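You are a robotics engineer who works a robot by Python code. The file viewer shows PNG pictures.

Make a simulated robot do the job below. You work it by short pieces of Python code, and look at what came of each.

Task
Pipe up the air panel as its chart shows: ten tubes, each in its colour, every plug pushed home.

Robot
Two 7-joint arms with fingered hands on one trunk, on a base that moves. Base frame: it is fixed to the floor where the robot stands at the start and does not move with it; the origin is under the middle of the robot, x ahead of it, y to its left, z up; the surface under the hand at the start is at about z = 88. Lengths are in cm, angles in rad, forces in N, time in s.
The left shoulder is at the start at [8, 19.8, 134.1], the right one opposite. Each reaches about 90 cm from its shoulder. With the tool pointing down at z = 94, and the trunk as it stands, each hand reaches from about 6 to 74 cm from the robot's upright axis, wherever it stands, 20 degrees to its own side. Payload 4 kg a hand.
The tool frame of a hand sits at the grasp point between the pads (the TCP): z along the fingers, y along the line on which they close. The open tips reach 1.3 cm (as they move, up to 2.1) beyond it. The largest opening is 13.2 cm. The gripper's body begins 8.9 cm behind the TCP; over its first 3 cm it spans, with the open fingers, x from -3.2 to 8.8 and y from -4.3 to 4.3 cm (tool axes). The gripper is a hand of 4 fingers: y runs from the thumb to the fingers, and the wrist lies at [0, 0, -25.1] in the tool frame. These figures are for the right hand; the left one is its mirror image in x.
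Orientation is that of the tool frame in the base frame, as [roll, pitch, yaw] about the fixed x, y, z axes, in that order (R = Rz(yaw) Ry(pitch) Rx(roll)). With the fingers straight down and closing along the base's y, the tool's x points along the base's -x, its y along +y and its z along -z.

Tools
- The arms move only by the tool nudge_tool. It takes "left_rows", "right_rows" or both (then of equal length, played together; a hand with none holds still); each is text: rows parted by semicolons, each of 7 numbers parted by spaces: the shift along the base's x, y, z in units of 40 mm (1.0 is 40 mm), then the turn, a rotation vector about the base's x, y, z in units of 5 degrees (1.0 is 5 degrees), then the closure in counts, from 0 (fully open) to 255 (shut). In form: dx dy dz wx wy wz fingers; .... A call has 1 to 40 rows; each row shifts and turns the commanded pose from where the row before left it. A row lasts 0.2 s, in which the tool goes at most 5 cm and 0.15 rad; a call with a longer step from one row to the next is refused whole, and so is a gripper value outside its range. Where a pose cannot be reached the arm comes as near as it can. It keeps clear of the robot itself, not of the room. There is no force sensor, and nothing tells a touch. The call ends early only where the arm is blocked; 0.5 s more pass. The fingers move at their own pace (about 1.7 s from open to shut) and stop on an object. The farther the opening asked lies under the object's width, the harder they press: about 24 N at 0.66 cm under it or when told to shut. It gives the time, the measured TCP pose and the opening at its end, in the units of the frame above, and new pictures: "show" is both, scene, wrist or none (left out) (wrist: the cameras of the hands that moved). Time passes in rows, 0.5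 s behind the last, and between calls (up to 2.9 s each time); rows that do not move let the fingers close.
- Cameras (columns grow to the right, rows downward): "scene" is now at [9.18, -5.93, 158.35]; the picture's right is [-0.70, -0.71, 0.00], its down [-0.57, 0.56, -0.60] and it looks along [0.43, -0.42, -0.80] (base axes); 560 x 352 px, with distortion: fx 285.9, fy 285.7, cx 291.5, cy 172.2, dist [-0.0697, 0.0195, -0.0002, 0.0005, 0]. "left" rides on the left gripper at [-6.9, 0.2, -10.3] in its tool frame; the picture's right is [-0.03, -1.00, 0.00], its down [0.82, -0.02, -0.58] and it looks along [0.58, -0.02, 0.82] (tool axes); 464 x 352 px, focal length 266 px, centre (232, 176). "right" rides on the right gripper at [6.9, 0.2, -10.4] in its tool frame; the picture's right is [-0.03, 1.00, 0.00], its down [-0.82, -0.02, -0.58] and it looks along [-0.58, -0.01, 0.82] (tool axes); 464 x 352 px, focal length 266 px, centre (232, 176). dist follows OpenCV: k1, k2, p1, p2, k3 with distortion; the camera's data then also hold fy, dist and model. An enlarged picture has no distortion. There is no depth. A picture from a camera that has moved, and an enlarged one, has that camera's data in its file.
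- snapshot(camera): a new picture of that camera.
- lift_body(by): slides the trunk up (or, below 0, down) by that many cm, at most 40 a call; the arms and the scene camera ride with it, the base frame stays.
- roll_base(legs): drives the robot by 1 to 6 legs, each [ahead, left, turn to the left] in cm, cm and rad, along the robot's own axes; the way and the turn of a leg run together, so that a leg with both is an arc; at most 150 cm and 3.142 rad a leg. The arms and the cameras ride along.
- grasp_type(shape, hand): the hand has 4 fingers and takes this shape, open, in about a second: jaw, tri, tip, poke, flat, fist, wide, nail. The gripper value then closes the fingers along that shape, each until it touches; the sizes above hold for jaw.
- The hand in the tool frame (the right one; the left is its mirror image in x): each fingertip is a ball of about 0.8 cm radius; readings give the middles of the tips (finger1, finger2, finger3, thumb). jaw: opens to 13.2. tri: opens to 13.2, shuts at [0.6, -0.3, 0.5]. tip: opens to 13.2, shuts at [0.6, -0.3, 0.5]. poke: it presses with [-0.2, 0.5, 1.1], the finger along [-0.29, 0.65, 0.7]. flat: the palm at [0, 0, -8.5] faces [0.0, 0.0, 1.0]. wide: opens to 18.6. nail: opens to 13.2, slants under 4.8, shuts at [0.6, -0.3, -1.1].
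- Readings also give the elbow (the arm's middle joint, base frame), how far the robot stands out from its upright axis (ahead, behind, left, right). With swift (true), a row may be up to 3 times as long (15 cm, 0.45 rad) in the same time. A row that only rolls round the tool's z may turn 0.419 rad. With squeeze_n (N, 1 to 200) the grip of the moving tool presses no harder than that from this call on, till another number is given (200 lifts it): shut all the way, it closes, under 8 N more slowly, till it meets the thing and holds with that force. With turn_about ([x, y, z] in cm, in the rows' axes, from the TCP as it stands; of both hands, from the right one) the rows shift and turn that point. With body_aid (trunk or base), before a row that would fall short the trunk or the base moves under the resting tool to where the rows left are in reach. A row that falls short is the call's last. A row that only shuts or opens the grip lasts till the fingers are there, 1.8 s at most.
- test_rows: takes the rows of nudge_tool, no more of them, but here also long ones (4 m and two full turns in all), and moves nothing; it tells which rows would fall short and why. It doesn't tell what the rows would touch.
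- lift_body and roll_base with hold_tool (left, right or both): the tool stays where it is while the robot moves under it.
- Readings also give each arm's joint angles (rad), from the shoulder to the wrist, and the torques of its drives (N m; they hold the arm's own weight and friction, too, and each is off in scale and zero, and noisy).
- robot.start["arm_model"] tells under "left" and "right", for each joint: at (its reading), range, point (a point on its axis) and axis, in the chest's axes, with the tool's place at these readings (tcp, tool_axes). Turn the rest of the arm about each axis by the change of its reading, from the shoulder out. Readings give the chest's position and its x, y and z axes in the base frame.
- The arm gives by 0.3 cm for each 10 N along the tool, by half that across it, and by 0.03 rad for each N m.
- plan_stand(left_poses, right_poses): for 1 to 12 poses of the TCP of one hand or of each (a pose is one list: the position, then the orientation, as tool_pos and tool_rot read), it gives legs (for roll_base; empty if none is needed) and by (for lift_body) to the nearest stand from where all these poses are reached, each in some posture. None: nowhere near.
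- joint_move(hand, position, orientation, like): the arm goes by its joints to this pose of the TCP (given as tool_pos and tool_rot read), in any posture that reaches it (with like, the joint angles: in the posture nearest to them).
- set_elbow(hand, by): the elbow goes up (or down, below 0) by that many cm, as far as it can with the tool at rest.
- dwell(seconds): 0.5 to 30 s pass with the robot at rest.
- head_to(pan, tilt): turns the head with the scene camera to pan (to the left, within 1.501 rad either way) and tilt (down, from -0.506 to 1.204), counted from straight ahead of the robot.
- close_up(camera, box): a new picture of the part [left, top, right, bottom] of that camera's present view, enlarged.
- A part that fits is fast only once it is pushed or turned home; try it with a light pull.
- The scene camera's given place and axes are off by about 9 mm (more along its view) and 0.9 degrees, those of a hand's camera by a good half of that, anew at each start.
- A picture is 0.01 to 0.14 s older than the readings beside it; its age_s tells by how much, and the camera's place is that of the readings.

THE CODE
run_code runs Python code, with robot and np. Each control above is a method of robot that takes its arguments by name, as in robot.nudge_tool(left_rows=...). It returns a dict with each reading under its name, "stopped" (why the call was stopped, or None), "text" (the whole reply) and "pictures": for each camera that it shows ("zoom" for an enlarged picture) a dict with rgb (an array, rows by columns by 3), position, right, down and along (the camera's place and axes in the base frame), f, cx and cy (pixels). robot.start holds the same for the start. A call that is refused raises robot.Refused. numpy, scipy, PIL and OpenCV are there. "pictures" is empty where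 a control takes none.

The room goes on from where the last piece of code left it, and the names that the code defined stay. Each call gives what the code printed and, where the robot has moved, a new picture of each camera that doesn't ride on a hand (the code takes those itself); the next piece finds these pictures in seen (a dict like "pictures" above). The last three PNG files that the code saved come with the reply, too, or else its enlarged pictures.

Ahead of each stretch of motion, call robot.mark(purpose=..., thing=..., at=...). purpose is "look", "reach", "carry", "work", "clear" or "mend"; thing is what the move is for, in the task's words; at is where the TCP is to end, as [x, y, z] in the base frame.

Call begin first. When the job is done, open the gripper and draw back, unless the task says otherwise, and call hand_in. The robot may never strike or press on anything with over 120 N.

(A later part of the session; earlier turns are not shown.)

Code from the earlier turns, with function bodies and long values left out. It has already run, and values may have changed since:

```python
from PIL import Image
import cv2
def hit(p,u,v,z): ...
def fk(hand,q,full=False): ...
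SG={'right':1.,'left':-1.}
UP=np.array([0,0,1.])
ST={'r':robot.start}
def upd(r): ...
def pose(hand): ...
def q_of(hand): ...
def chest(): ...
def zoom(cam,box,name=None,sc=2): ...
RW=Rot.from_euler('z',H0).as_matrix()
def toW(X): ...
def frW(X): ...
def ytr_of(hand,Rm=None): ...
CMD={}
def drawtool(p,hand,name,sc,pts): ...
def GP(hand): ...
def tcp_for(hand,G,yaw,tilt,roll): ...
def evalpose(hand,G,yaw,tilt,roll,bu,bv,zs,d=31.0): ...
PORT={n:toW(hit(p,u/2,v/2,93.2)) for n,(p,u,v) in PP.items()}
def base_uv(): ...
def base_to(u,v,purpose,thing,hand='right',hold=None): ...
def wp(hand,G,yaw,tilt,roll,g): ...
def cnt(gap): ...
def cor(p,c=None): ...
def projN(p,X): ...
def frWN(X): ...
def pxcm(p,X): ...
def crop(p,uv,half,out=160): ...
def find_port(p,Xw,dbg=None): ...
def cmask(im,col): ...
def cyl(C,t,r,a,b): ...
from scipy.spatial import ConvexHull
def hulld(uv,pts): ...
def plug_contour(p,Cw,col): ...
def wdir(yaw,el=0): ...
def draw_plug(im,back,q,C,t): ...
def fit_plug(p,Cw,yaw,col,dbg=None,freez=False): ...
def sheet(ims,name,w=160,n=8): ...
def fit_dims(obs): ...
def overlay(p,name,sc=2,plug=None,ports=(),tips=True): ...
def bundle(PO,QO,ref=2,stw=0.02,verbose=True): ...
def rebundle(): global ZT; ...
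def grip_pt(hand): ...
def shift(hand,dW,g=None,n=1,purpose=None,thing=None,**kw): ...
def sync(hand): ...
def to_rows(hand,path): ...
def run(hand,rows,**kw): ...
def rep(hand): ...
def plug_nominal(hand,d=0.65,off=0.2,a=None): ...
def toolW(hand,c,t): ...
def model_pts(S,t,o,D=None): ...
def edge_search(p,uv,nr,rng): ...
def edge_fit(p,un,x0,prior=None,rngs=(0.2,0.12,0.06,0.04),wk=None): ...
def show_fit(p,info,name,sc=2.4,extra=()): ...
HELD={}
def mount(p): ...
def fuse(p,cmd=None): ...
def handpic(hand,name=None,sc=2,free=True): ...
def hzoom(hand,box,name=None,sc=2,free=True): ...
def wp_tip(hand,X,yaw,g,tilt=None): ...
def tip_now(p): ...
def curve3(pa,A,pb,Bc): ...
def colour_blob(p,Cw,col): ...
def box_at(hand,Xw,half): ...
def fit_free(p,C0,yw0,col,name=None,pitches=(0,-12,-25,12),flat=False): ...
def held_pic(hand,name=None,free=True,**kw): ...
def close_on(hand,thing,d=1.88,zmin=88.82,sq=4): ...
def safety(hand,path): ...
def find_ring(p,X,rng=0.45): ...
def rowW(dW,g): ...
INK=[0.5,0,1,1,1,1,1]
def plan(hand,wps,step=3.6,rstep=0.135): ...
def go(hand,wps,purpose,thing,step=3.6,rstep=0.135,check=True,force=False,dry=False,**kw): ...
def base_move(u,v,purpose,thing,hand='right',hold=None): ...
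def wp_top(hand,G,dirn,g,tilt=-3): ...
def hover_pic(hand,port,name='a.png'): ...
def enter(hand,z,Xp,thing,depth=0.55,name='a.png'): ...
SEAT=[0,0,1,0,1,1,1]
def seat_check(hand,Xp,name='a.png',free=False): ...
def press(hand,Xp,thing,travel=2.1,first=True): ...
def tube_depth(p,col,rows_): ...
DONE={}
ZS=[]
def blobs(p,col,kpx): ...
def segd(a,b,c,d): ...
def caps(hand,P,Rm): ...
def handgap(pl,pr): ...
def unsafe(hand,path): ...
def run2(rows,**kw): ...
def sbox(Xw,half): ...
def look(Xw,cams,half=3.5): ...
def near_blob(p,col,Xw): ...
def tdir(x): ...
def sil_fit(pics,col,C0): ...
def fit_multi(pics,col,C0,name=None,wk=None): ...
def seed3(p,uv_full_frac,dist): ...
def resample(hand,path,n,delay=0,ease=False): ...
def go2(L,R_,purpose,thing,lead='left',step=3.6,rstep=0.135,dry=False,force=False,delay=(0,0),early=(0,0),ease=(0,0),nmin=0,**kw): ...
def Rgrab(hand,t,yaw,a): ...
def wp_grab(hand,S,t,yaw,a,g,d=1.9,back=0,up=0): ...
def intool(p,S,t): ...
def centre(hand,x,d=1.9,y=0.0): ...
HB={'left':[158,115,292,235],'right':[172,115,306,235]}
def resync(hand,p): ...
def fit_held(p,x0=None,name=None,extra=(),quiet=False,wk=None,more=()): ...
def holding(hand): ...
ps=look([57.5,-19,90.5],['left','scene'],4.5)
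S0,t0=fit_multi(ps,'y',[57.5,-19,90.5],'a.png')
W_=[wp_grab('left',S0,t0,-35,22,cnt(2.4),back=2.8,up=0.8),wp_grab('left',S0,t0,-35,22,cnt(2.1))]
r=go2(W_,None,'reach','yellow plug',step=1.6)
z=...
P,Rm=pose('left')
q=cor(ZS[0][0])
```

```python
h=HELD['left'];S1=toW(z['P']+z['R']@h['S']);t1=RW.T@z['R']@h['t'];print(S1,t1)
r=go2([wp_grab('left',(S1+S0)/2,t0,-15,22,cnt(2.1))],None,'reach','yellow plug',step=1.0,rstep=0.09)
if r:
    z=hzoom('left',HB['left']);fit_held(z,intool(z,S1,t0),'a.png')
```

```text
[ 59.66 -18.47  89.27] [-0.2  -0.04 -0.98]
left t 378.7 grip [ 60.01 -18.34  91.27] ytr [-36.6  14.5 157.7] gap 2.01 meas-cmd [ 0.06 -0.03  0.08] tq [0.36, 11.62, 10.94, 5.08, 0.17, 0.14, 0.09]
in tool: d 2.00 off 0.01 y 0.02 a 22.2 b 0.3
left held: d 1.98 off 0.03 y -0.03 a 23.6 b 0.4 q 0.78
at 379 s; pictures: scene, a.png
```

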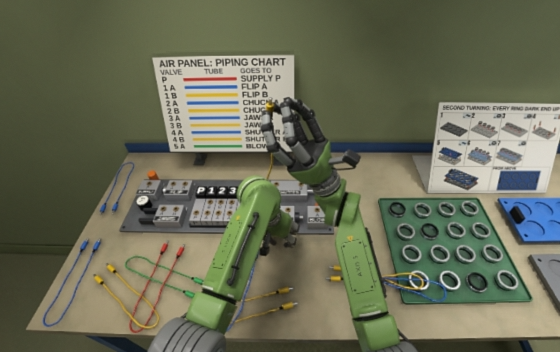

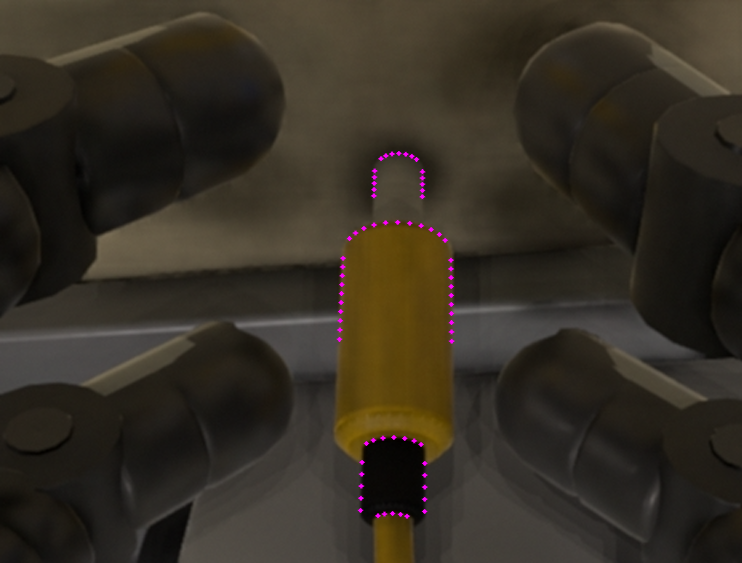

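```python
robot.mark(purpose='reach',thing='yellow plug',at=list(CMD['left'][0].round(1)))
run('left',[np.r_[0,0,0,0,0,0,255]],squeeze_n=6);z=hzoom('left',HB['left']);fit_held(z,HELD['left']['x']);print(holding('left'))
Rw_=[wp('right',[61,-22,127],66,108,35,255),wp('right',[70,-26,116],52,65,115,255),wp('right',[77.5,-25,104],42,42,180,255)]
Lw_=[wp('left',[59.7,-17.8,97],-33,15,165,255),wp('left',[66,-9,102],-27,17,178,255),wp_tip('left',PORT['4B']+[0,0,1.3],-25,255,tilt=17)]
r=go2(Lw_,Rw_,'carry','yellow tube',delay=(4,0),step=3.0)
if r:
    zl=hzoom('left',HB['left']);zr=hzoom('right',HB['right']);zs=zoom('scene',[190,110,400,260],'b.png',2)
    fit_held(zr,HELD['right']['x'],'c.png');inf=fit_held(zl,HELD['left']['x']);Xp,uv,sc=find_ring(zl,PORT['4B']);print(Xp,PORT['4B'],sc,tip_now(zl))
    show_fit(zl,inf,'a.png',extra=[(frWN(cyl(Xp,UP,0.385,0,0)[:48]),(0,255,0))])
```

```text
left held: d 2.00 off 0.02 y 0.08 a 24.7 b -0.2 q 0.62
True
left t 387.1 grip [70.26 -5.81 97.66] ytr [-26.   17.  178.9] gap 0.06 meas-cmd [ 0.2  -0.04 -0.03] tq [0.06, 14.53, 12.17, 6.48, 0.37, 0.26, 0.01]
right t 387.1 grip [ 77.36 -25.08 104.51] ytr [ 41.9  43.3 180.1] gap 0.01 meas-cmd [-0.12 -0.07  0.47] tq [-0.69, 18.96, 11.97, 6.14, 0.44, 0.63, 0.02]
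right held: d 1.32 off 0.14 y -0.13 a 44.3 b 1.3 q 0.64
left held: d 1.72 off -0.50 y 0.07 a 21.8 b -0.3 q 0.66
[69.27 -5.47 93.13] [69.66 -5.66 93.13] 0.21822476387023926 (array([69.47, -5.54, 94.75]), array([-0.08,  0.04, -1.  ]))
at 387 s; pictures: scene, b.png, c.png, a.png
```

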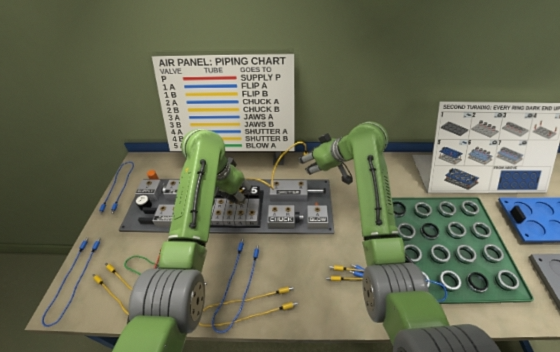

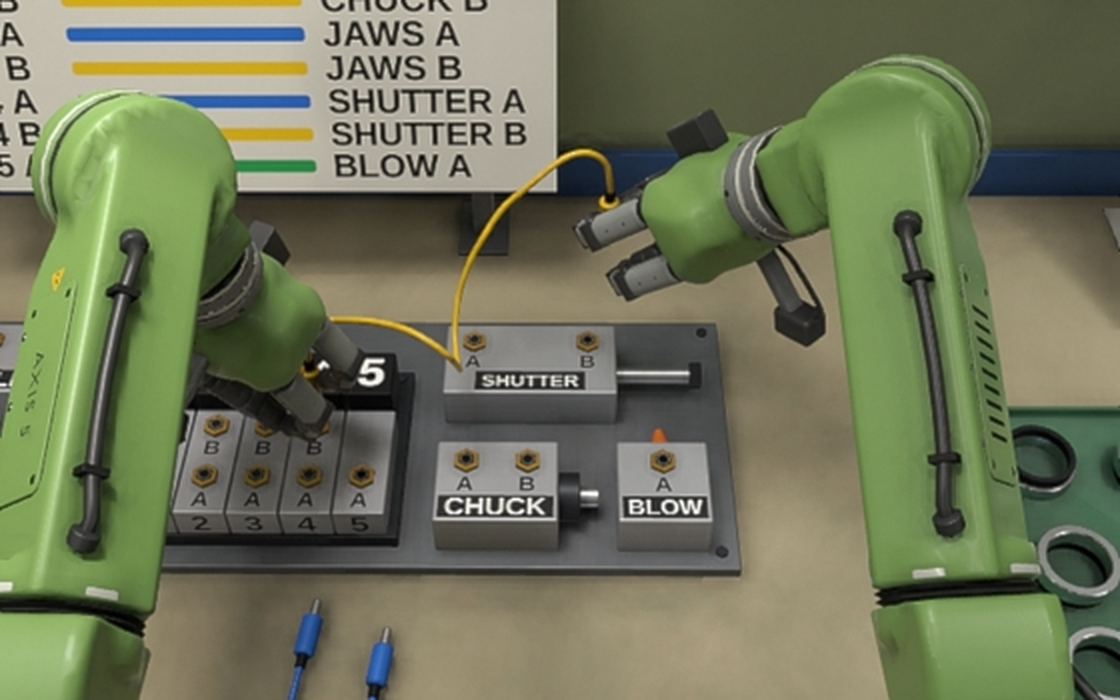

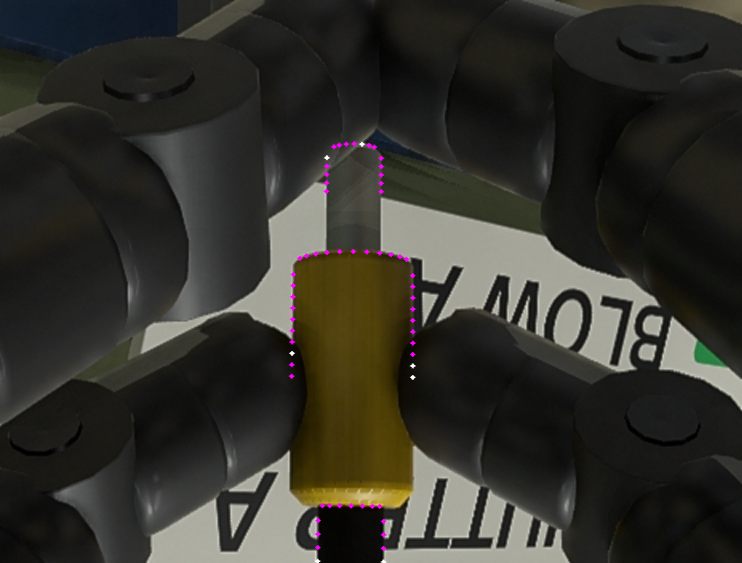

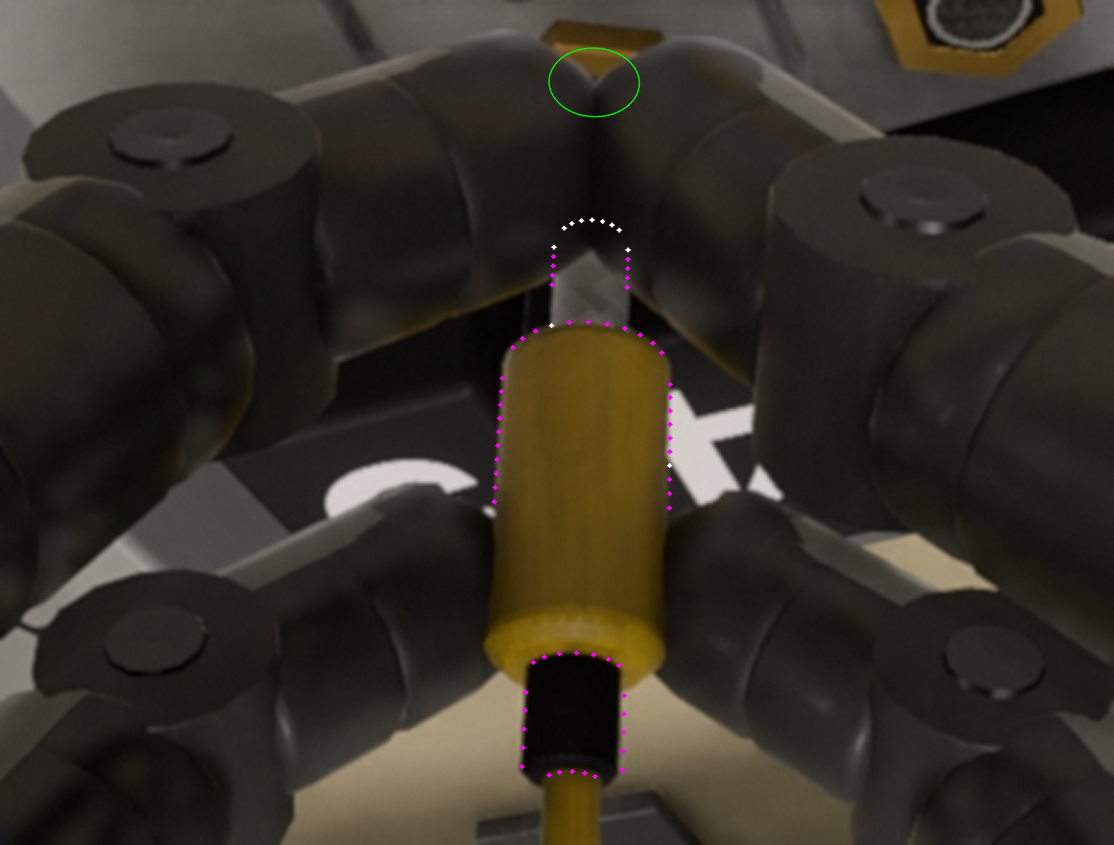

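```python
def gripview(ps,name,half=2.4,gain=2.0):
    ims=[]
    for p in ps:
        q=cor(p);X=p['P']+p['R']@GP(p['hand']);uv=projN(q,X)[0];k=pxcm(q,X);im,_=crop(p,uv-[0,0.6*k],half*k,int(240*half))
        im=np.clip(255*(im/255.)**0.6*1.2,0,255).astype(np.uint8);c=int(120*half)
        for yy in (-0.643,0.643): cv2.line(im,(int(c+yy*120),c+150),(int(c+yy*120),c+200),(0,255,255),1)
        cv2.line(im,(c-160,c+72),(c-110,c+72),(0,255,255),1);ims.append(im)
    Image.fromarray(np.hstack(ims)).save(name)
zl2=hzoom('left',HB['left']);gripview([z,zl,zl2],'a.png')
for p in (z,zl,zl2):
    fit_held(p,[2.0,0,0.08,23/30,0],wk=[0.5,0,1,1,1,1,1])
print(ST['r']['left_fingertips'])
```

```text
left held: d 2.00 off 0.02 y 0.08 a 24.7 b -0.1 q 0.71
left held: d 1.89 off -0.22 y 0.09 a 25.1 b -0.5 q 0.71
left held: d 1.90 off -0.21 y 0.09 a 25.1 b -0.5 q 0.71
[[-1.77, 0.62, 0.51], [1.83, 1.22, 0.61], [1.79, -1.1, 0.68], [-1.91, -0.54, 0.53]]
at 387 s; pictures: a.png
```

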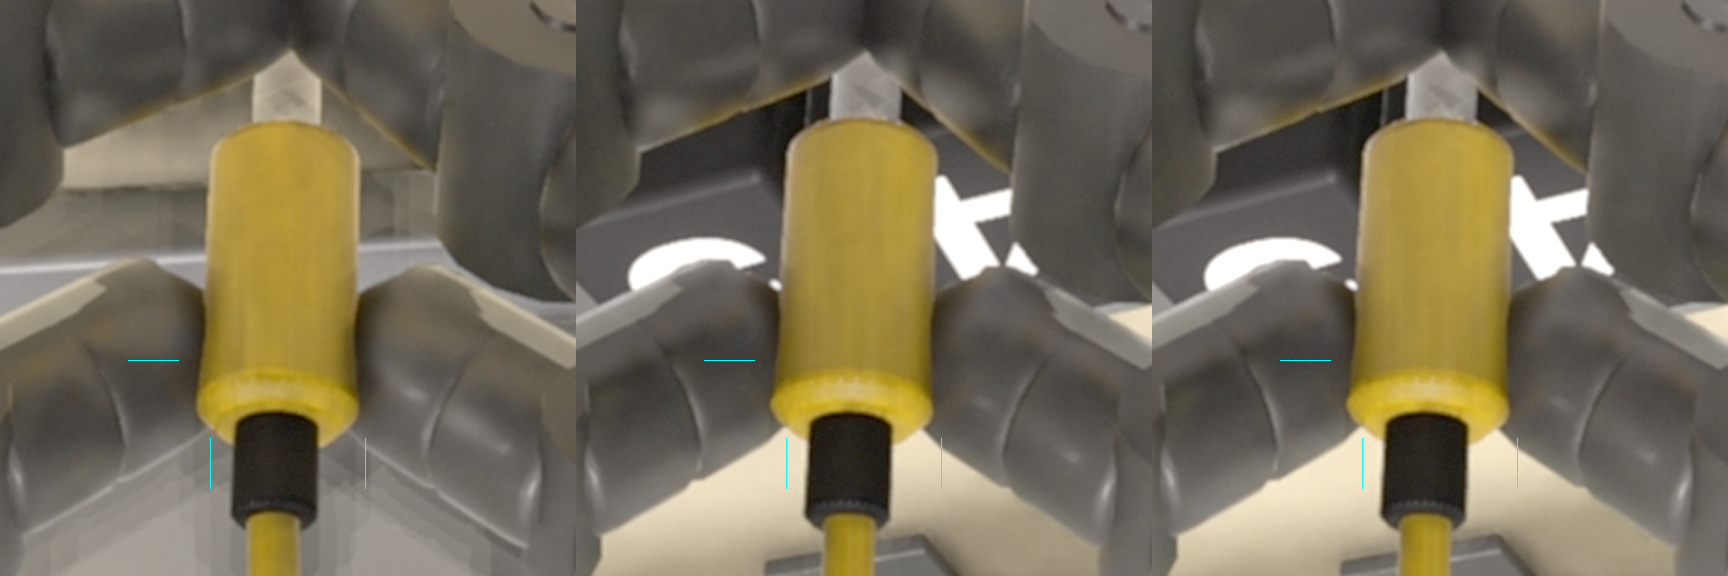

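```python
def port_shift(hand,near,rad=8.5,name=None,skip=()):
    p=handpic(hand);q=cor(p);out=[];dbg=[]
    for n,X in PORT.items():
        if np.linalg.norm(X-PORT[near])>rad or n in DONE or n in skip: continue
        uv=projN(q,frW(X))[0]
        if not(12<uv[0]<452 and 12<uv[1]<340): continue
        z=hzoom(hand,box_at(hand,X,2.0));z['P'],z['R']=p['P'],p['R']
        for k in ('position','right','down','along'): z[k]=p[k]
        Xp,uv,sc=find_ring(z,X,0.5);im,_=crop(z,uv,1.2*pxcm(cor(z),frW(X)));cv2.drawMarker(im,(80,80),(255,0,0),cv2.MARKER_CROSS,14);cv2.putText(im,'%s %.1f'%(n,sc),(2,14),0,0.5,(0,255,255),1);dbg.append(im)
        if sc>1.0: out.append((Xp-X,sc/(2+np.linalg.norm(X-PORT[near])),n))
    if name and dbg: Image.fromarray(np.hstack(dbg)).save(name)
    print([(n,d[:2].round(2)) for d,w,n in out])
    return (sum(d*w for d,w,n in out)/sum(w for d,w,n in out) if out else None),p
sh,pL=port_shift('left','4B',name='a.png');print(sh,tip_now(pL),ST['r']['right_fingertips'])
zs=zoom('scene',sbox([70,-5.7,96],3),'b.png',1.8)
```

```text
[('2A', array([ 0.03, -0.03])), ('3A', array([ 0.03, -0.02])), ('4A', array([ 0.04, -0.  ])), ('5A', array([0.05, 0.01])), ('2B', array([ 0.02, -0.01])), ('3B', array([0.02, 0.01]))]
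[ 0.03 -0.    0.  ] (array([69.55, -5.59, 94.58]), array([-0.13,  0.06, -0.99])) [[1.81, 0.7, 0.67], [-1.85, 1.03, 0.47], [-1.77, -1.24, 0.47], [1.93, -0.44, 0.59]]
at 387 s; pictures: a.png, b.png
```

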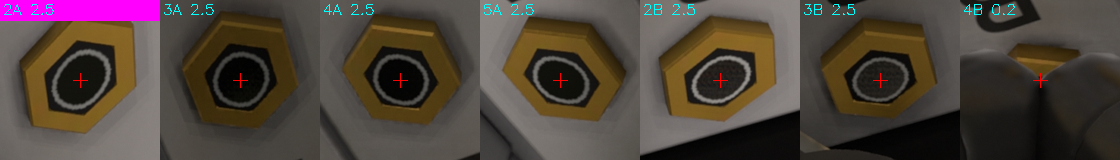

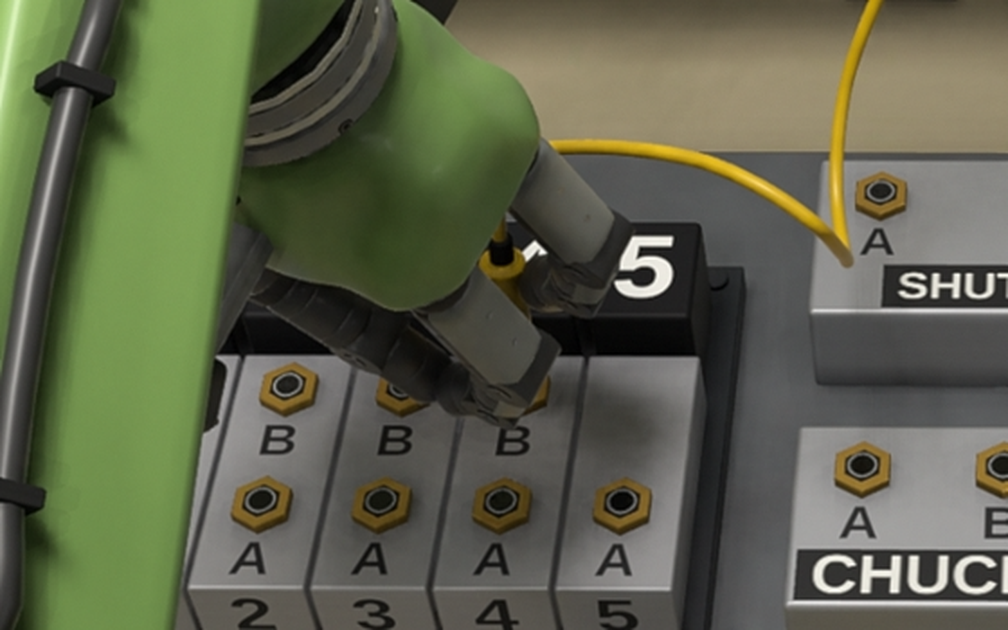

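```python
def setheld(hand,x):
    sg=SG[hand];a,b=np.radians(x[3]*30),np.radians(x[4]*30);t=np.array([np.sin(a)*sg*np.cos(b),np.sin(b),np.cos(a)*np.cos(b)]);n=np.array([np.cos(a)*sg,0,-np.sin(a)])
    S=GP(hand)+x[0]*t-x[1]*n+np.array([0,x[2],0]);HELD[hand]=dict(x=np.array(x,float),S=S,t=t,tip=S+1.28*t,sc=0,q=0)
setheld('left',[1.85,-0.29,0.085,24.2/30,-0.4/30]);CMD['left']=(pL['P'].copy(),pL['R'].copy());Xp=PORT['4B']+sh
tq0=np.array(ST['r']['left_joint torques'])
r=go2([wp_tip('left',Xp+[0,0,0.5],-26,255,tilt=22.5)],None,'work','yellow plug',step=0.6,rstep=0.05)
sh2,pL=port_shift('left','4B',rad=5.5);tip,t=tip_now(pL);d=PORT['4B']+sh2-tip;print(tip,t,d);tq0=np.array(ST['r']['left_joint torques'])
robot.mark(purpose='work',thing='yellow plug',at=list((CMD['left'][0]+[0,0,d[2]-0.55]).round(1)))
run('left',[rowW([d[0],d[1],-0.1],255),rowW([0,0,d[2]+0.1],255),rowW([0,0,-0.3],255),rowW([0,0,-0.25],255)]);rep('left');print(np.array(ST['r']['left_joint torques'])-tq0)
z=hzoom('left',HB['left'],free=False);fit_held(z,HELD['left']['x'],'a.png',wk=[0.3,0,1,1,1,1,1]);print(tip_now(z),PORT['4B'])
```

```text
left t 388.3 grip [70.13 -5.84 96.61] ytr [-25.1  22.2 180.6] gap 0.06 meas-cmd [ 0.07 -0.07 -0.14] tq [-0.19, 14.18, 11.88, 5.58, 0.36, 0.38, -0.03]
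[('3A', array([ 0.04, -0.  ])), ('4A', array([0.05, 0.01])), ('5A', array([0.05, 0.06])), ('3B', array([-0.01,  0.01]))]
[69.74 -5.65 93.6 ] [-0.03  0.03 -1.  ] [-0.05  0.01 -0.46]
left t 390.2 grip [70.11 -5.85 95.85] ytr [-24.8  22.3 180.9] gap 0.08 meas-cmd [ 0.09 -0.09  0.12] tq [0.32, 12.55, 9.97, 3.92, 0.15, 0.09, -0.01]
[ 0.51 -1.63 -1.91 -1.66 -0.21 -0.29  0.02]
left held: d 1.60 off -0.58 y 0.08 a 20.7 b -0.2 q 0.69
(array([69.65, -5.64, 92.91]), array([ 0.03, -0.  , -1.  ])) [69.66 -5.66 93.13]
at 390 s; pictures: scene, a.png
```

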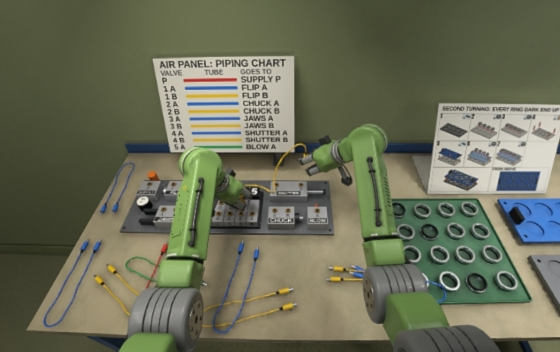

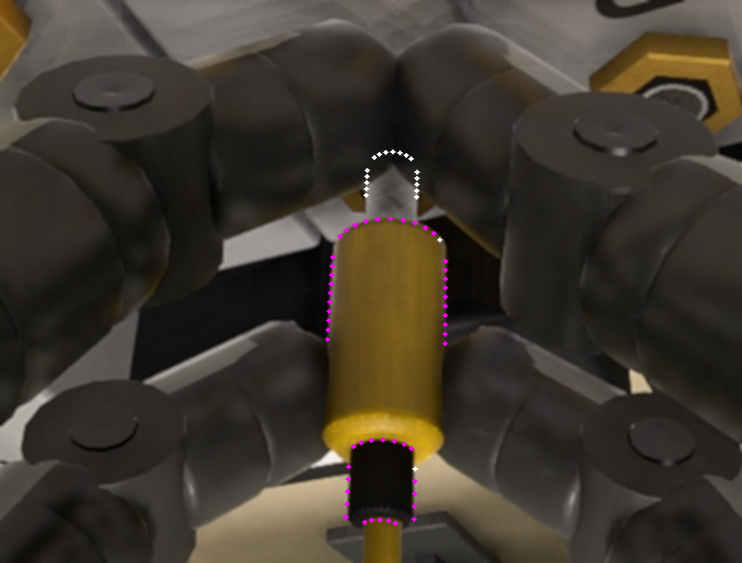

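```python
zs=zoom('scene',sbox([70,-5.7,95],3));z=hzoom('left',HB['left'],free=False);sh3,pL=port_shift('left','4B',rad=5.5)
def draw_model(p,S,t,port=None,half=2.6,out=620,gain=0.7):
    q=cor(p);c=projN(q,frW(S-0.8*t))[0];k=pxcm(q,frW(S));im,_=crop(p,c,half*k,out);im=np.clip(255*(im/255.)**gain,0,255).astype(np.uint8);f=lambda X:(projN(q,frWN(X))-(c-half*k))*out/(2*half*k)-0.5
    for r_,a,b in ((0.643,-2.6,0),(0.3,0,1.28),(0.34,-3.4,-2.6)):
        uv=f(cyl(S,t,r_,a,b));cv2.polylines(im,[(uv[ConvexHull(uv).vertices]*16).astype(np.int32)],True,(255,0,255),1,cv2.LINE_AA,4)
    if port is not None:
        for r_ in (0.385,0.75): cv2.polylines(im,[(f(cyl(port,UP,r_,0,0)[:48])*16).astype(np.int32)],True,(0,255,0),1,cv2.LINE_AA,4)
    return im
fit_held(z,HELD['left']['x'],wk=[0.3,0,1,1,1,1,1]);tip,t=tip_now(z);print(tip,t,sh3)
Image.fromarray(np.hstack([draw_model(z,tip-1.28*t,t,PORT['4B']+sh3),draw_model(zs,tip-1.28*t,t,PORT['4B'])])).save('a.png')
```

```text
[('3A', array([ 0.02, -0.03])), ('4A', array([0.02, 0.  ])), ('5A', array([0.03, 0.05])), ('3B', array([-0.04, -0.01]))]
left held: d 1.60 off -0.58 y 0.08 a 20.8 b -0.2 q 0.70
[69.66 -5.65 92.91] [ 0.03 -0.   -1.  ] [0.01 0.01 0.  ]
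at 390 s; pictures: a.png
```

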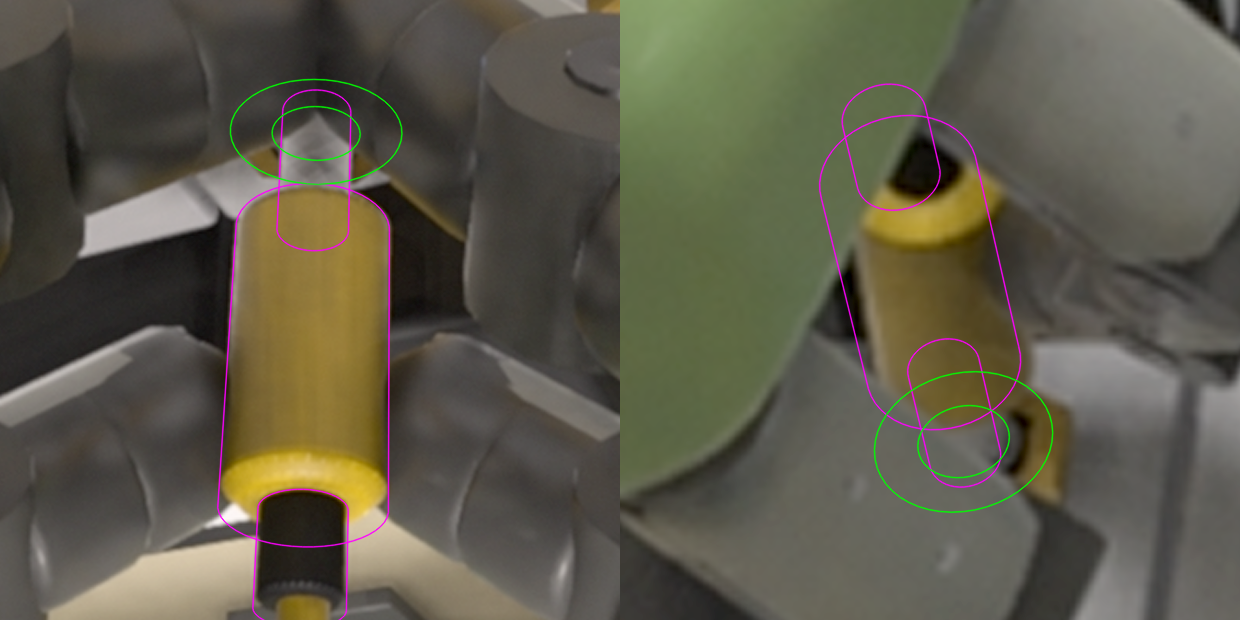

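```python
robot.mark(purpose='work',thing='yellow plug',at=list((CMD['left'][0]+[0,0,-0.8]).round(1)))
run('left',[rowW([0,0,-0.4],255)]*2);rep('left');print(np.array(ST['r']['left_joint torques'])-tq0,ST['r']['left_fingertips'])
z=hzoom('left',HB['left'],free=False);zs=zoom('scene',sbox([70,-5.7,95],3));fit_held(z,HELD['left']['x'],wk=[0.3,0,1,1,1,1,1]);tip,t=tip_now(z);print(tip,t)
Image.fromarray(np.hstack([draw_model(z,tip-1.28*t,t,PORT['4B']),draw_model(zs,tip-1.28*t,t,PORT['4B'])])).save('a.png')
```

```text
left t 391.1 grip [70.08 -5.83 95.35] ytr [-24.8  22.6 181. ] gap 0.11 meas-cmd [ 0.07 -0.06  0.41] tq [0.64, 9.56, 7.58, 3.41, -0.02, -0.35, 0.04]
[ 0.83 -4.62 -4.3  -2.17 -0.38 -0.73  0.07] [[-1.77, 0.62, 0.51], [1.73, 1.27, 0.5], [1.75, -0.98, 0.56], [-1.91, -0.54, 0.53]]
left held: d 1.49 off -0.64 y 0.07 a 20.8 b 0.1 q 0.67
[69.56 -5.6  92.54] [ 0.03 -0.01 -1.  ]
at 391 s; pictures: scene, a.png
```

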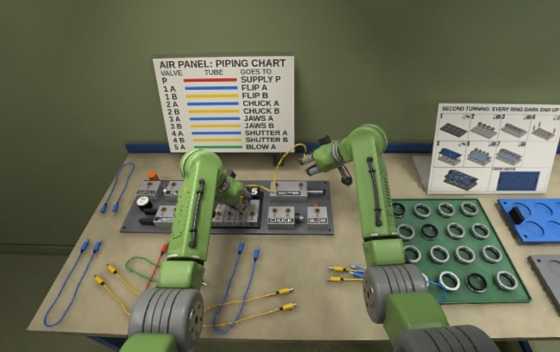

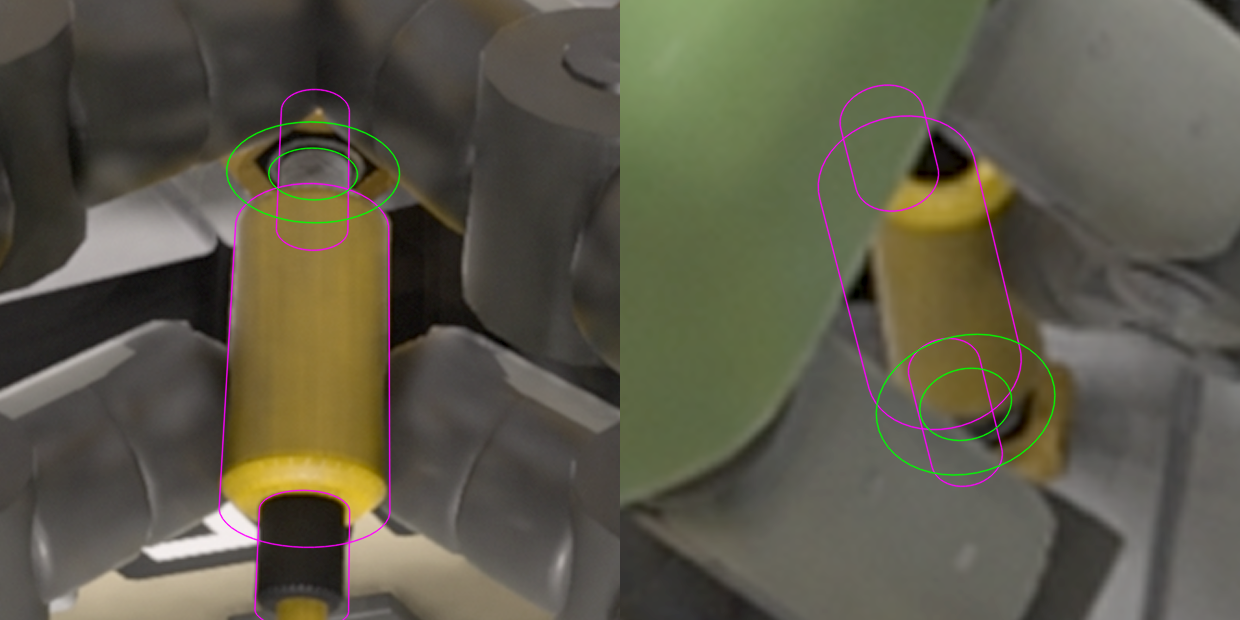

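```python
def wp_port(hand,X,depth,yaw,tilt,g,d=2.0,off=0.08): return wp(hand,X+[0,0,1.28-depth+d]-off*wdir(yaw),yaw,tilt,180,g)
robot.mark(purpose='work',thing='yellow plug',at=list(frW(wp_port('left',PORT['4B'],0.58,-25,13,0)[:3]).round(1)))
run('left',[rowW([0,0,0.35],255),rowW([0,0,0],cnt(1.7))])
r=go2([wp_port('left',PORT['4B']+[0.02,0,0],0.58,-25,13,cnt(1.7))],None,'work','yellow plug',step=0.5,rstep=0.07)
z=hzoom('left',HB['left']);fit_held(z,[2.0,0.08,0,13/30,0],wk=INK);tip,t=tip_now(z);print(tip,t);zs=zoom('scene',sbox([70,-5.7,95],3))
Image.fromarray(np.hstack([draw_model(z,tip-1.28*t,t,PORT['4B'],half=3.2),draw_model(zs,tip-1.28*t,t,PORT['4B'],half=3.2)])).save('a.png')
```

```text
left t 393.7 grip [69.58 -5.66 95.58] ytr [-23.5  12.8 181.4] gap 1.63 meas-cmd [-0.02 -0.04 -0.24] tq [-0.18, 15.3, 11.23, 5.32, 0.42, 0.04, 0.0]
left held: d 2.01 off 0.05 y -0.04 a 13.6 b -0.8 q 0.70
[69.71 -5.6  92.35] [-0.    0.02 -1.  ]
at 394 s; pictures: scene, a.png
```

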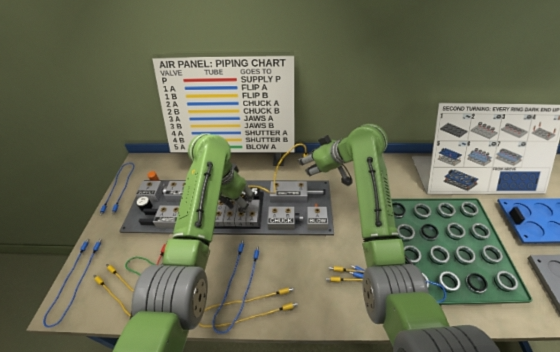

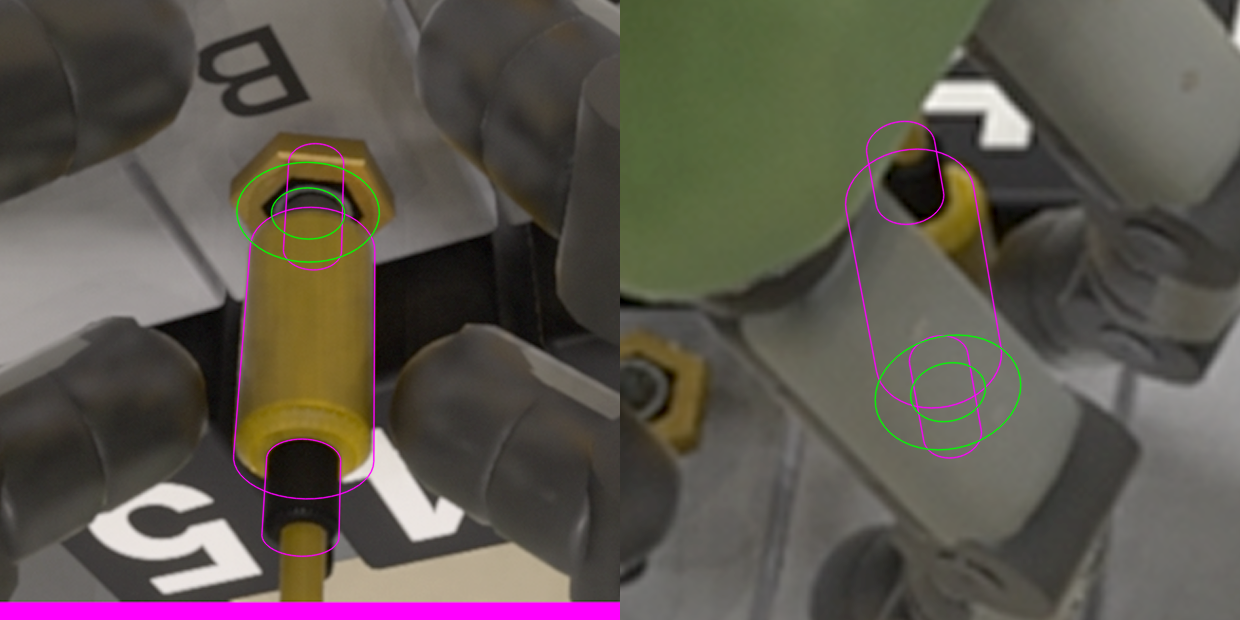

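```python
def fz(hand,tq0):
    """rough vertical force on the fingertips from the change of the drive torques"""
    q=q_of(hand);c,A=chest();P,_=fk(hand,q);J=np.array([(fk(hand,q+1e-4*np.eye(7)[i])[0]-P)/1e-4/100 for i in range(7)])@A.T
    dt=np.array(ST['r'][hand+'_joint torques'])-tq0;w=1/np.array([0.7,0.9,0.6,0.45,0.2,0.15,0.1])
    return RW.T@np.linalg.lstsq(J*w[:,None],-dt*w,rcond=None)[0]
def push(hand,travel,thing,first=False,sq=24):
    robot.mark(purpose='work',thing=thing,at=list((CMD[hand][0]-[0,0,travel]).round(1)))
    n=int(np.ceil(abs(travel)/0.45));run(hand,([rowW([0,0,0],255)] if first else [])+[rowW([0,0,-travel/n],255)]*n,**({'squeeze_n':sq} if first else {}))
    print(hand,'t',ST['r']['t'],'grip',grip_pt(hand),'meas-cmd',RW.T@(pose(hand)[0]-CMD[hand][0]),'F',fz(hand,TQ0[hand]).round(1))
def seat(hand,port,name='a.png'):
    z=hzoom(hand,HB[hand],free=False);x=HELD[hand]['x'].copy();x[3]=ytr_of(hand)[1]/30;fit_held(z,x,wk=SEAT,more=[np.r_[x[0]-dd,x[1:]] for dd in (0.2,0.4,0.6)])
    h=HELD[hand];q=cor(z);rear=z['P']+z['R']@(h['S']-2.6*h['t']);Xp,uv,sc=PORT[port],0,0
    o=q['position'];d=rear-o;d/=np.linalg.norm(d);s_=((frW(Xp)-o)[:2]@d[:2])/(d[:2]@d[:2]);dep=Xp[2]+3.88-(o+s_*d)[2]
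    print('depth by size %.2f, by port axis %.2f'%(Xp[2]+3.88-rear[2],dep))
    Image.fromarray(np.hstack([draw_model(z,Xp,-UP,Xp,half=2.8,out=520),draw_model(z,Xp+[30,0,0],-UP,None,half=2.8,out=8)[:0].reshape(520,0,3) if 0 else np.clip(255*(crop(z,projN(q,frW(Xp+[0,0,0.8]))[0],2.8*pxcm(q,frW(Xp)),520)[0]/255.)**0.7,0,255).astype(np.uint8)])).save(name);return dep
TQ0={'left':np.array(ST['r']['left_joint torques'])};resync('left',z)
push('left',1.8,'yellow plug',first=True);seat('left','4B')
```

```text
left t 395.8 grip [69.79 -5.57 94.73] meas-cmd [0.13 0.12 0.86] F [-2.3 -0.1 10.9]
left held: d 1.89 off 0.36 y -0.00 a 16.7 b 0.2 q 0.70
depth by size 1.53, by port axis 1.23
at 396 s; pictures: scene, a.png
```

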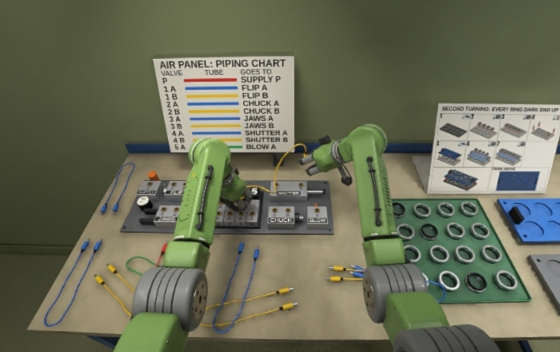

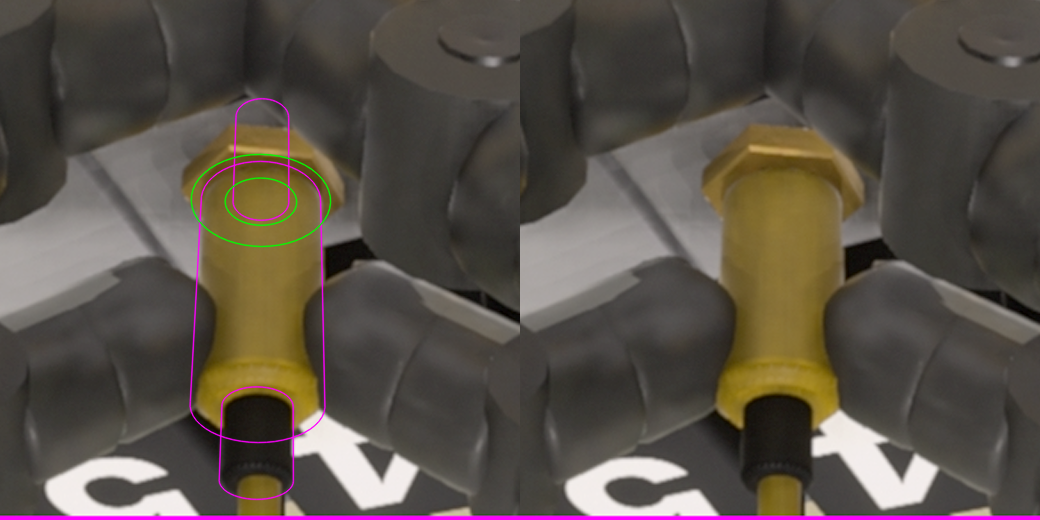

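```python
push('left',0.45,'yellow plug');e=(pose('left')[0]-CMD['left'][0])[2]
push('left',-(e+0.3),'yellow plug');seat('left','4B')
```

```text
left t 396.7 grip [69.79 -5.66 94.86] meas-cmd [0.14 0.03 1.42] F [-3.7 -0.2 18.1]
left t 397.9 grip [69.72 -5.67 94.99] meas-cmd [ 0.07  0.02 -0.11] F [-1.7 -0.3 -3.8]
left held: d 2.02 off 0.33 y -0.01 a 14.1 b -0.1 q 0.67
depth by size 1.43, by port axis 1.20
at 398 s; pictures: scene, a.png
```

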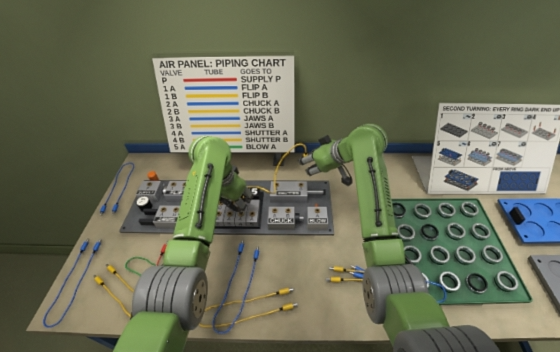

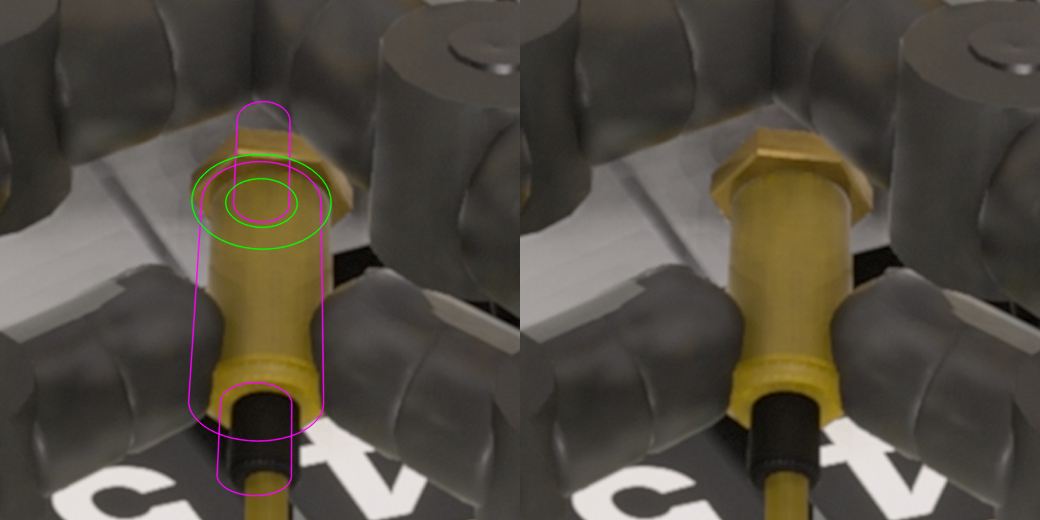

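```python
print(ST['r']['left_fingertips']);DONE['4B']=True
robot.mark(purpose='clear',thing='yellow plug',at=list(frW([62,0,104]).round(1)))
run('left',[rowW([0,0,-0.2],255),rowW([0,0,0],cnt(2.2))]);g=grip_pt('left')
zr=hzoom('right',HB['right'],free=False);fit_held(zr,HELD['right']['x']);CMD['right']=(zr['P'].copy(),zr['R'].copy())
Lw_=[wp('left',g-1.6*wdir(-25)+[0,0,1.3],-25,14,180,cnt(2.2)),wp('left',[61,0,104],-25,20,180,cnt(2.2))]
r=go2(Lw_,[wp_tip('right',PORT['SB']+[0,0,0.8],28,255,tilt=30)],'carry','yellow plug',lead='right',step=1.6)
zr=hzoom('right',HB['right']);fit_held(zr,HELD['right']['x'],'a.png');sh,pR=port_shift('right','SB',rad=12,name='c.png');print(sh,tip_now(pR));zs=zoom('scene',[190,110,400,260],'b.png',2)
```

```text
[[-1.82, 0.57, 0.42], [1.85, 1.13, 0.53], [1.83, -1.13, 0.54], [-1.76, -0.31, 0.41]]
right held: d 1.32 off 0.12 y -0.13 a 44.7 b 0.9 q 0.66
left t 402.6 grip [ 60.86   0.03 104.13] ytr [-24.4  19.7 180.7] gap 2.2 meas-cmd [-0.14  0.03  0.14] tq [-0.08, 10.86, 11.65, 5.33, 0.3, 0.16, 0.05]
right t 402.6 grip [ 77.46 -23.48  96.63] ytr [ 27.2  30.3 180.7] gap 0.01 meas-cmd [0.   0.05 0.14] tq [-0.4, 19.66, 11.92, 5.93, 0.19, 0.43, -0.03]
right held: d 1.32 off 0.11 y -0.13 a 43.9 b 0.8 q 0.58
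[]
None (array([ 77.08, -23.83,  94.  ]), array([-0.21, -0.1 , -0.97]))
at 403 s; pictures: scene, a.png, c.png, b.png
```

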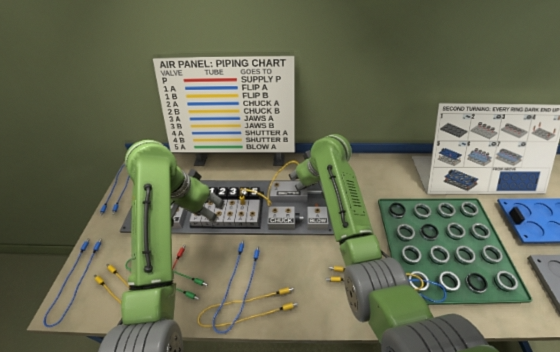

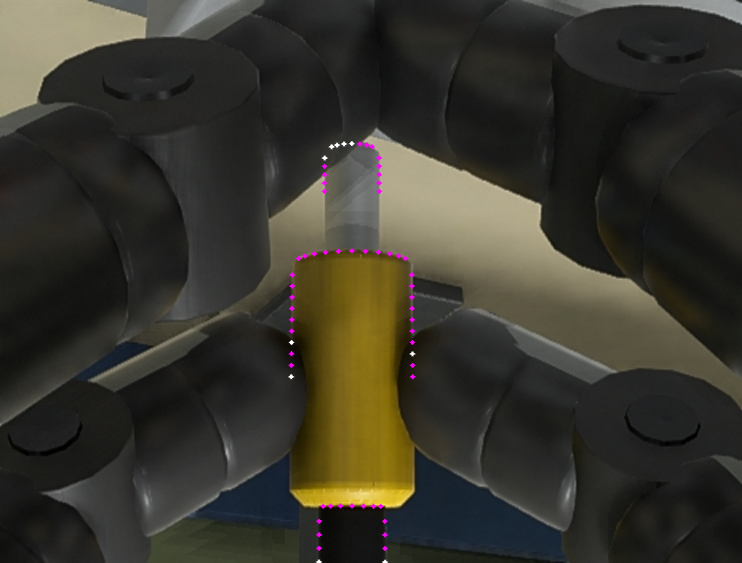

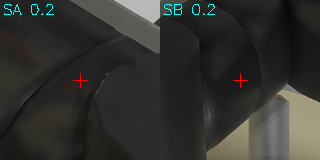

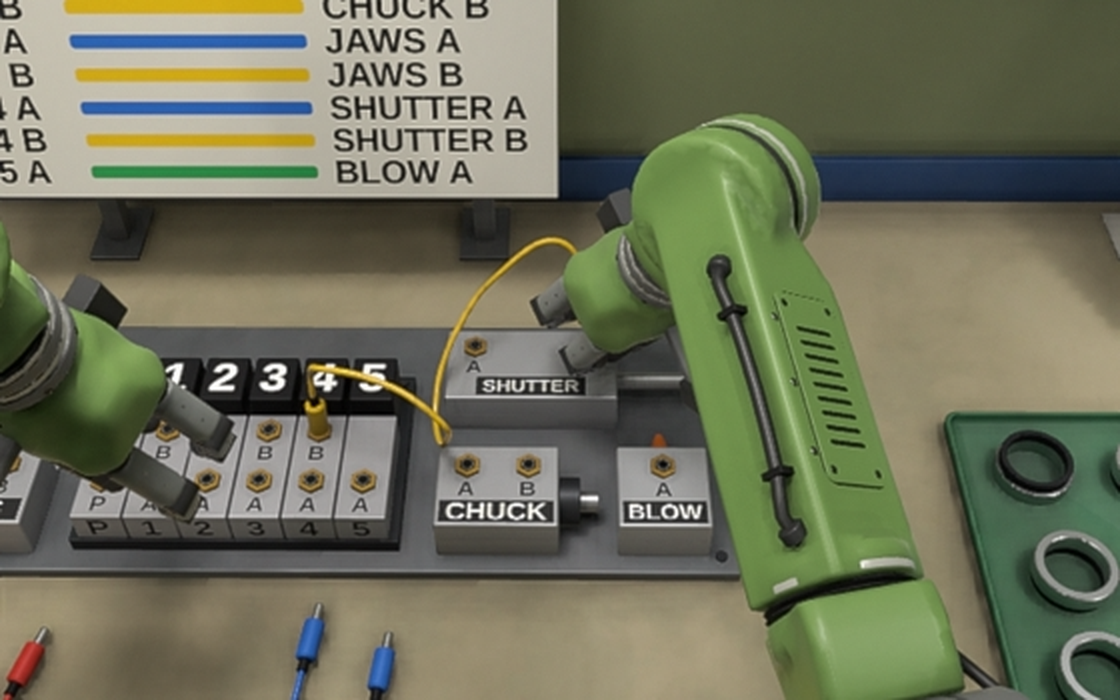

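```python
pR=handpic('right','b.png',1.6);tip,t=tip_now(pR);pl=look(tip,['left'],3)[0];zs=look(tip,['scene'],3)[0]
Image.fromarray(np.hstack([draw_model(pl,tip-1.28*t,t,PORT['SB'],half=3.5),draw_model(zs,tip-1.28*t,t,PORT['SB'],half=3.5)])).save('a.png');print(tip,t)
```

```text
[ 77.08 -23.83  94.  ] [-0.21 -0.1  -0.97]
at 403 s; pictures: b.png, a.png
```

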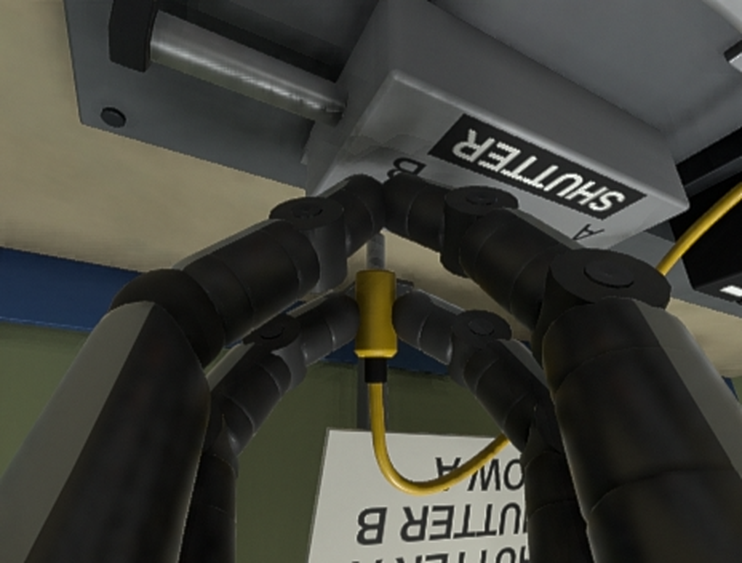

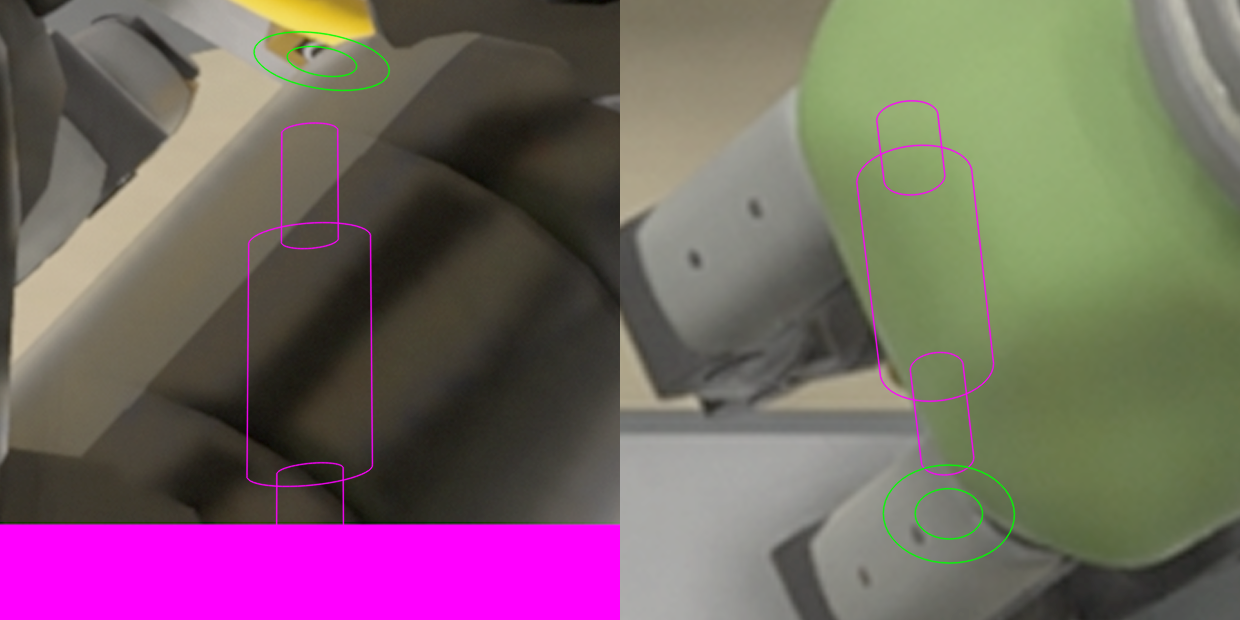

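```python
def ortho(p,u0,u1,v0,v1,z=92.72,res=40,shift=(0,0,0)):
    us=u1-(np.arange(int((u1-u0)*res))+0.5)/res;vs=v1-(np.arange(int((v1-v0)*res))+0.5)/res;U,V=np.meshgrid(us,vs,indexing='ij')
    X=np.stack([U.ravel(),V.ravel(),np.full(U.size,z)],1)+shift;uv=(projN(cor(p),frWN(X))-0.5).astype(np.float32).reshape(*U.shape,2)
    return cv2.remap(np.asarray(p['rgb']).astype(np.uint8),uv[...,0],uv[...,1],cv2.INTER_CUBIC,borderMode=cv2.BORDER_CONSTANT)
def ref_shift(p,ports):
    d=[find_ring(p,PORT[n],0.5) for n in ports];print([(x[0]-PORT[n]).round(2) for x,n in zip(d,ports)],[round(x[2],1) for x in d]);return np.mean([x[0]-PORT[n] for x,n in zip(d,ports)],0)
def match(p,ref,rsh,u0,u1,v0,v1,m=0.6,res=40):
    A=ortho(ref,u0,u1,v0,v1,shift=rsh).mean(2).astype(np.float32);B=ortho(p,u0-m,u1+m,v0-m,v1+m).mean(2).astype(np.float32)
    c=cv2.matchTemplate(cv2.GaussianBlur(B,(0,0),1.5),cv2.GaussianBlur(A,(0,0),1),cv2.TM_CCOEFF_NORMED);i,j=np.unravel_index(c.argmax(),c.shape)
    return np.array([m-i/res,m-j/res,0]),float(c.max())
ref=ZS[0][0];rsh=ref_shift(ref,['SA','SB']);zt=hzoom('right',[215,60,415,170]);zt['P'],zt['R']=pR['P'],pR['R']
for k in ('position','right','down','along'): zt[k]=pR[k]
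print(match(zt,ref,rsh,72.6,74.6,-23.8,-19.5),match(zt,ref,rsh,72.6,74.6,-20,-16))
Image.fromarray(np.vstack([ortho(ref,71.5,79,-27,-13,shift=rsh),ortho(zt,71.5,79,-27,-13)])).save('a.png')
```

```text
[array([-0.44, -0.02,  0.  ]), array([-0.5 , -0.05,  0.  ])] [0.0, 0.3]
(array([-0.5 ,  0.05,  0.  ]), 0.9498459100723267) (array([-0.47,  0.05,  0.  ]), 0.9669874906539917)
at 403 s; pictures: a.png
```

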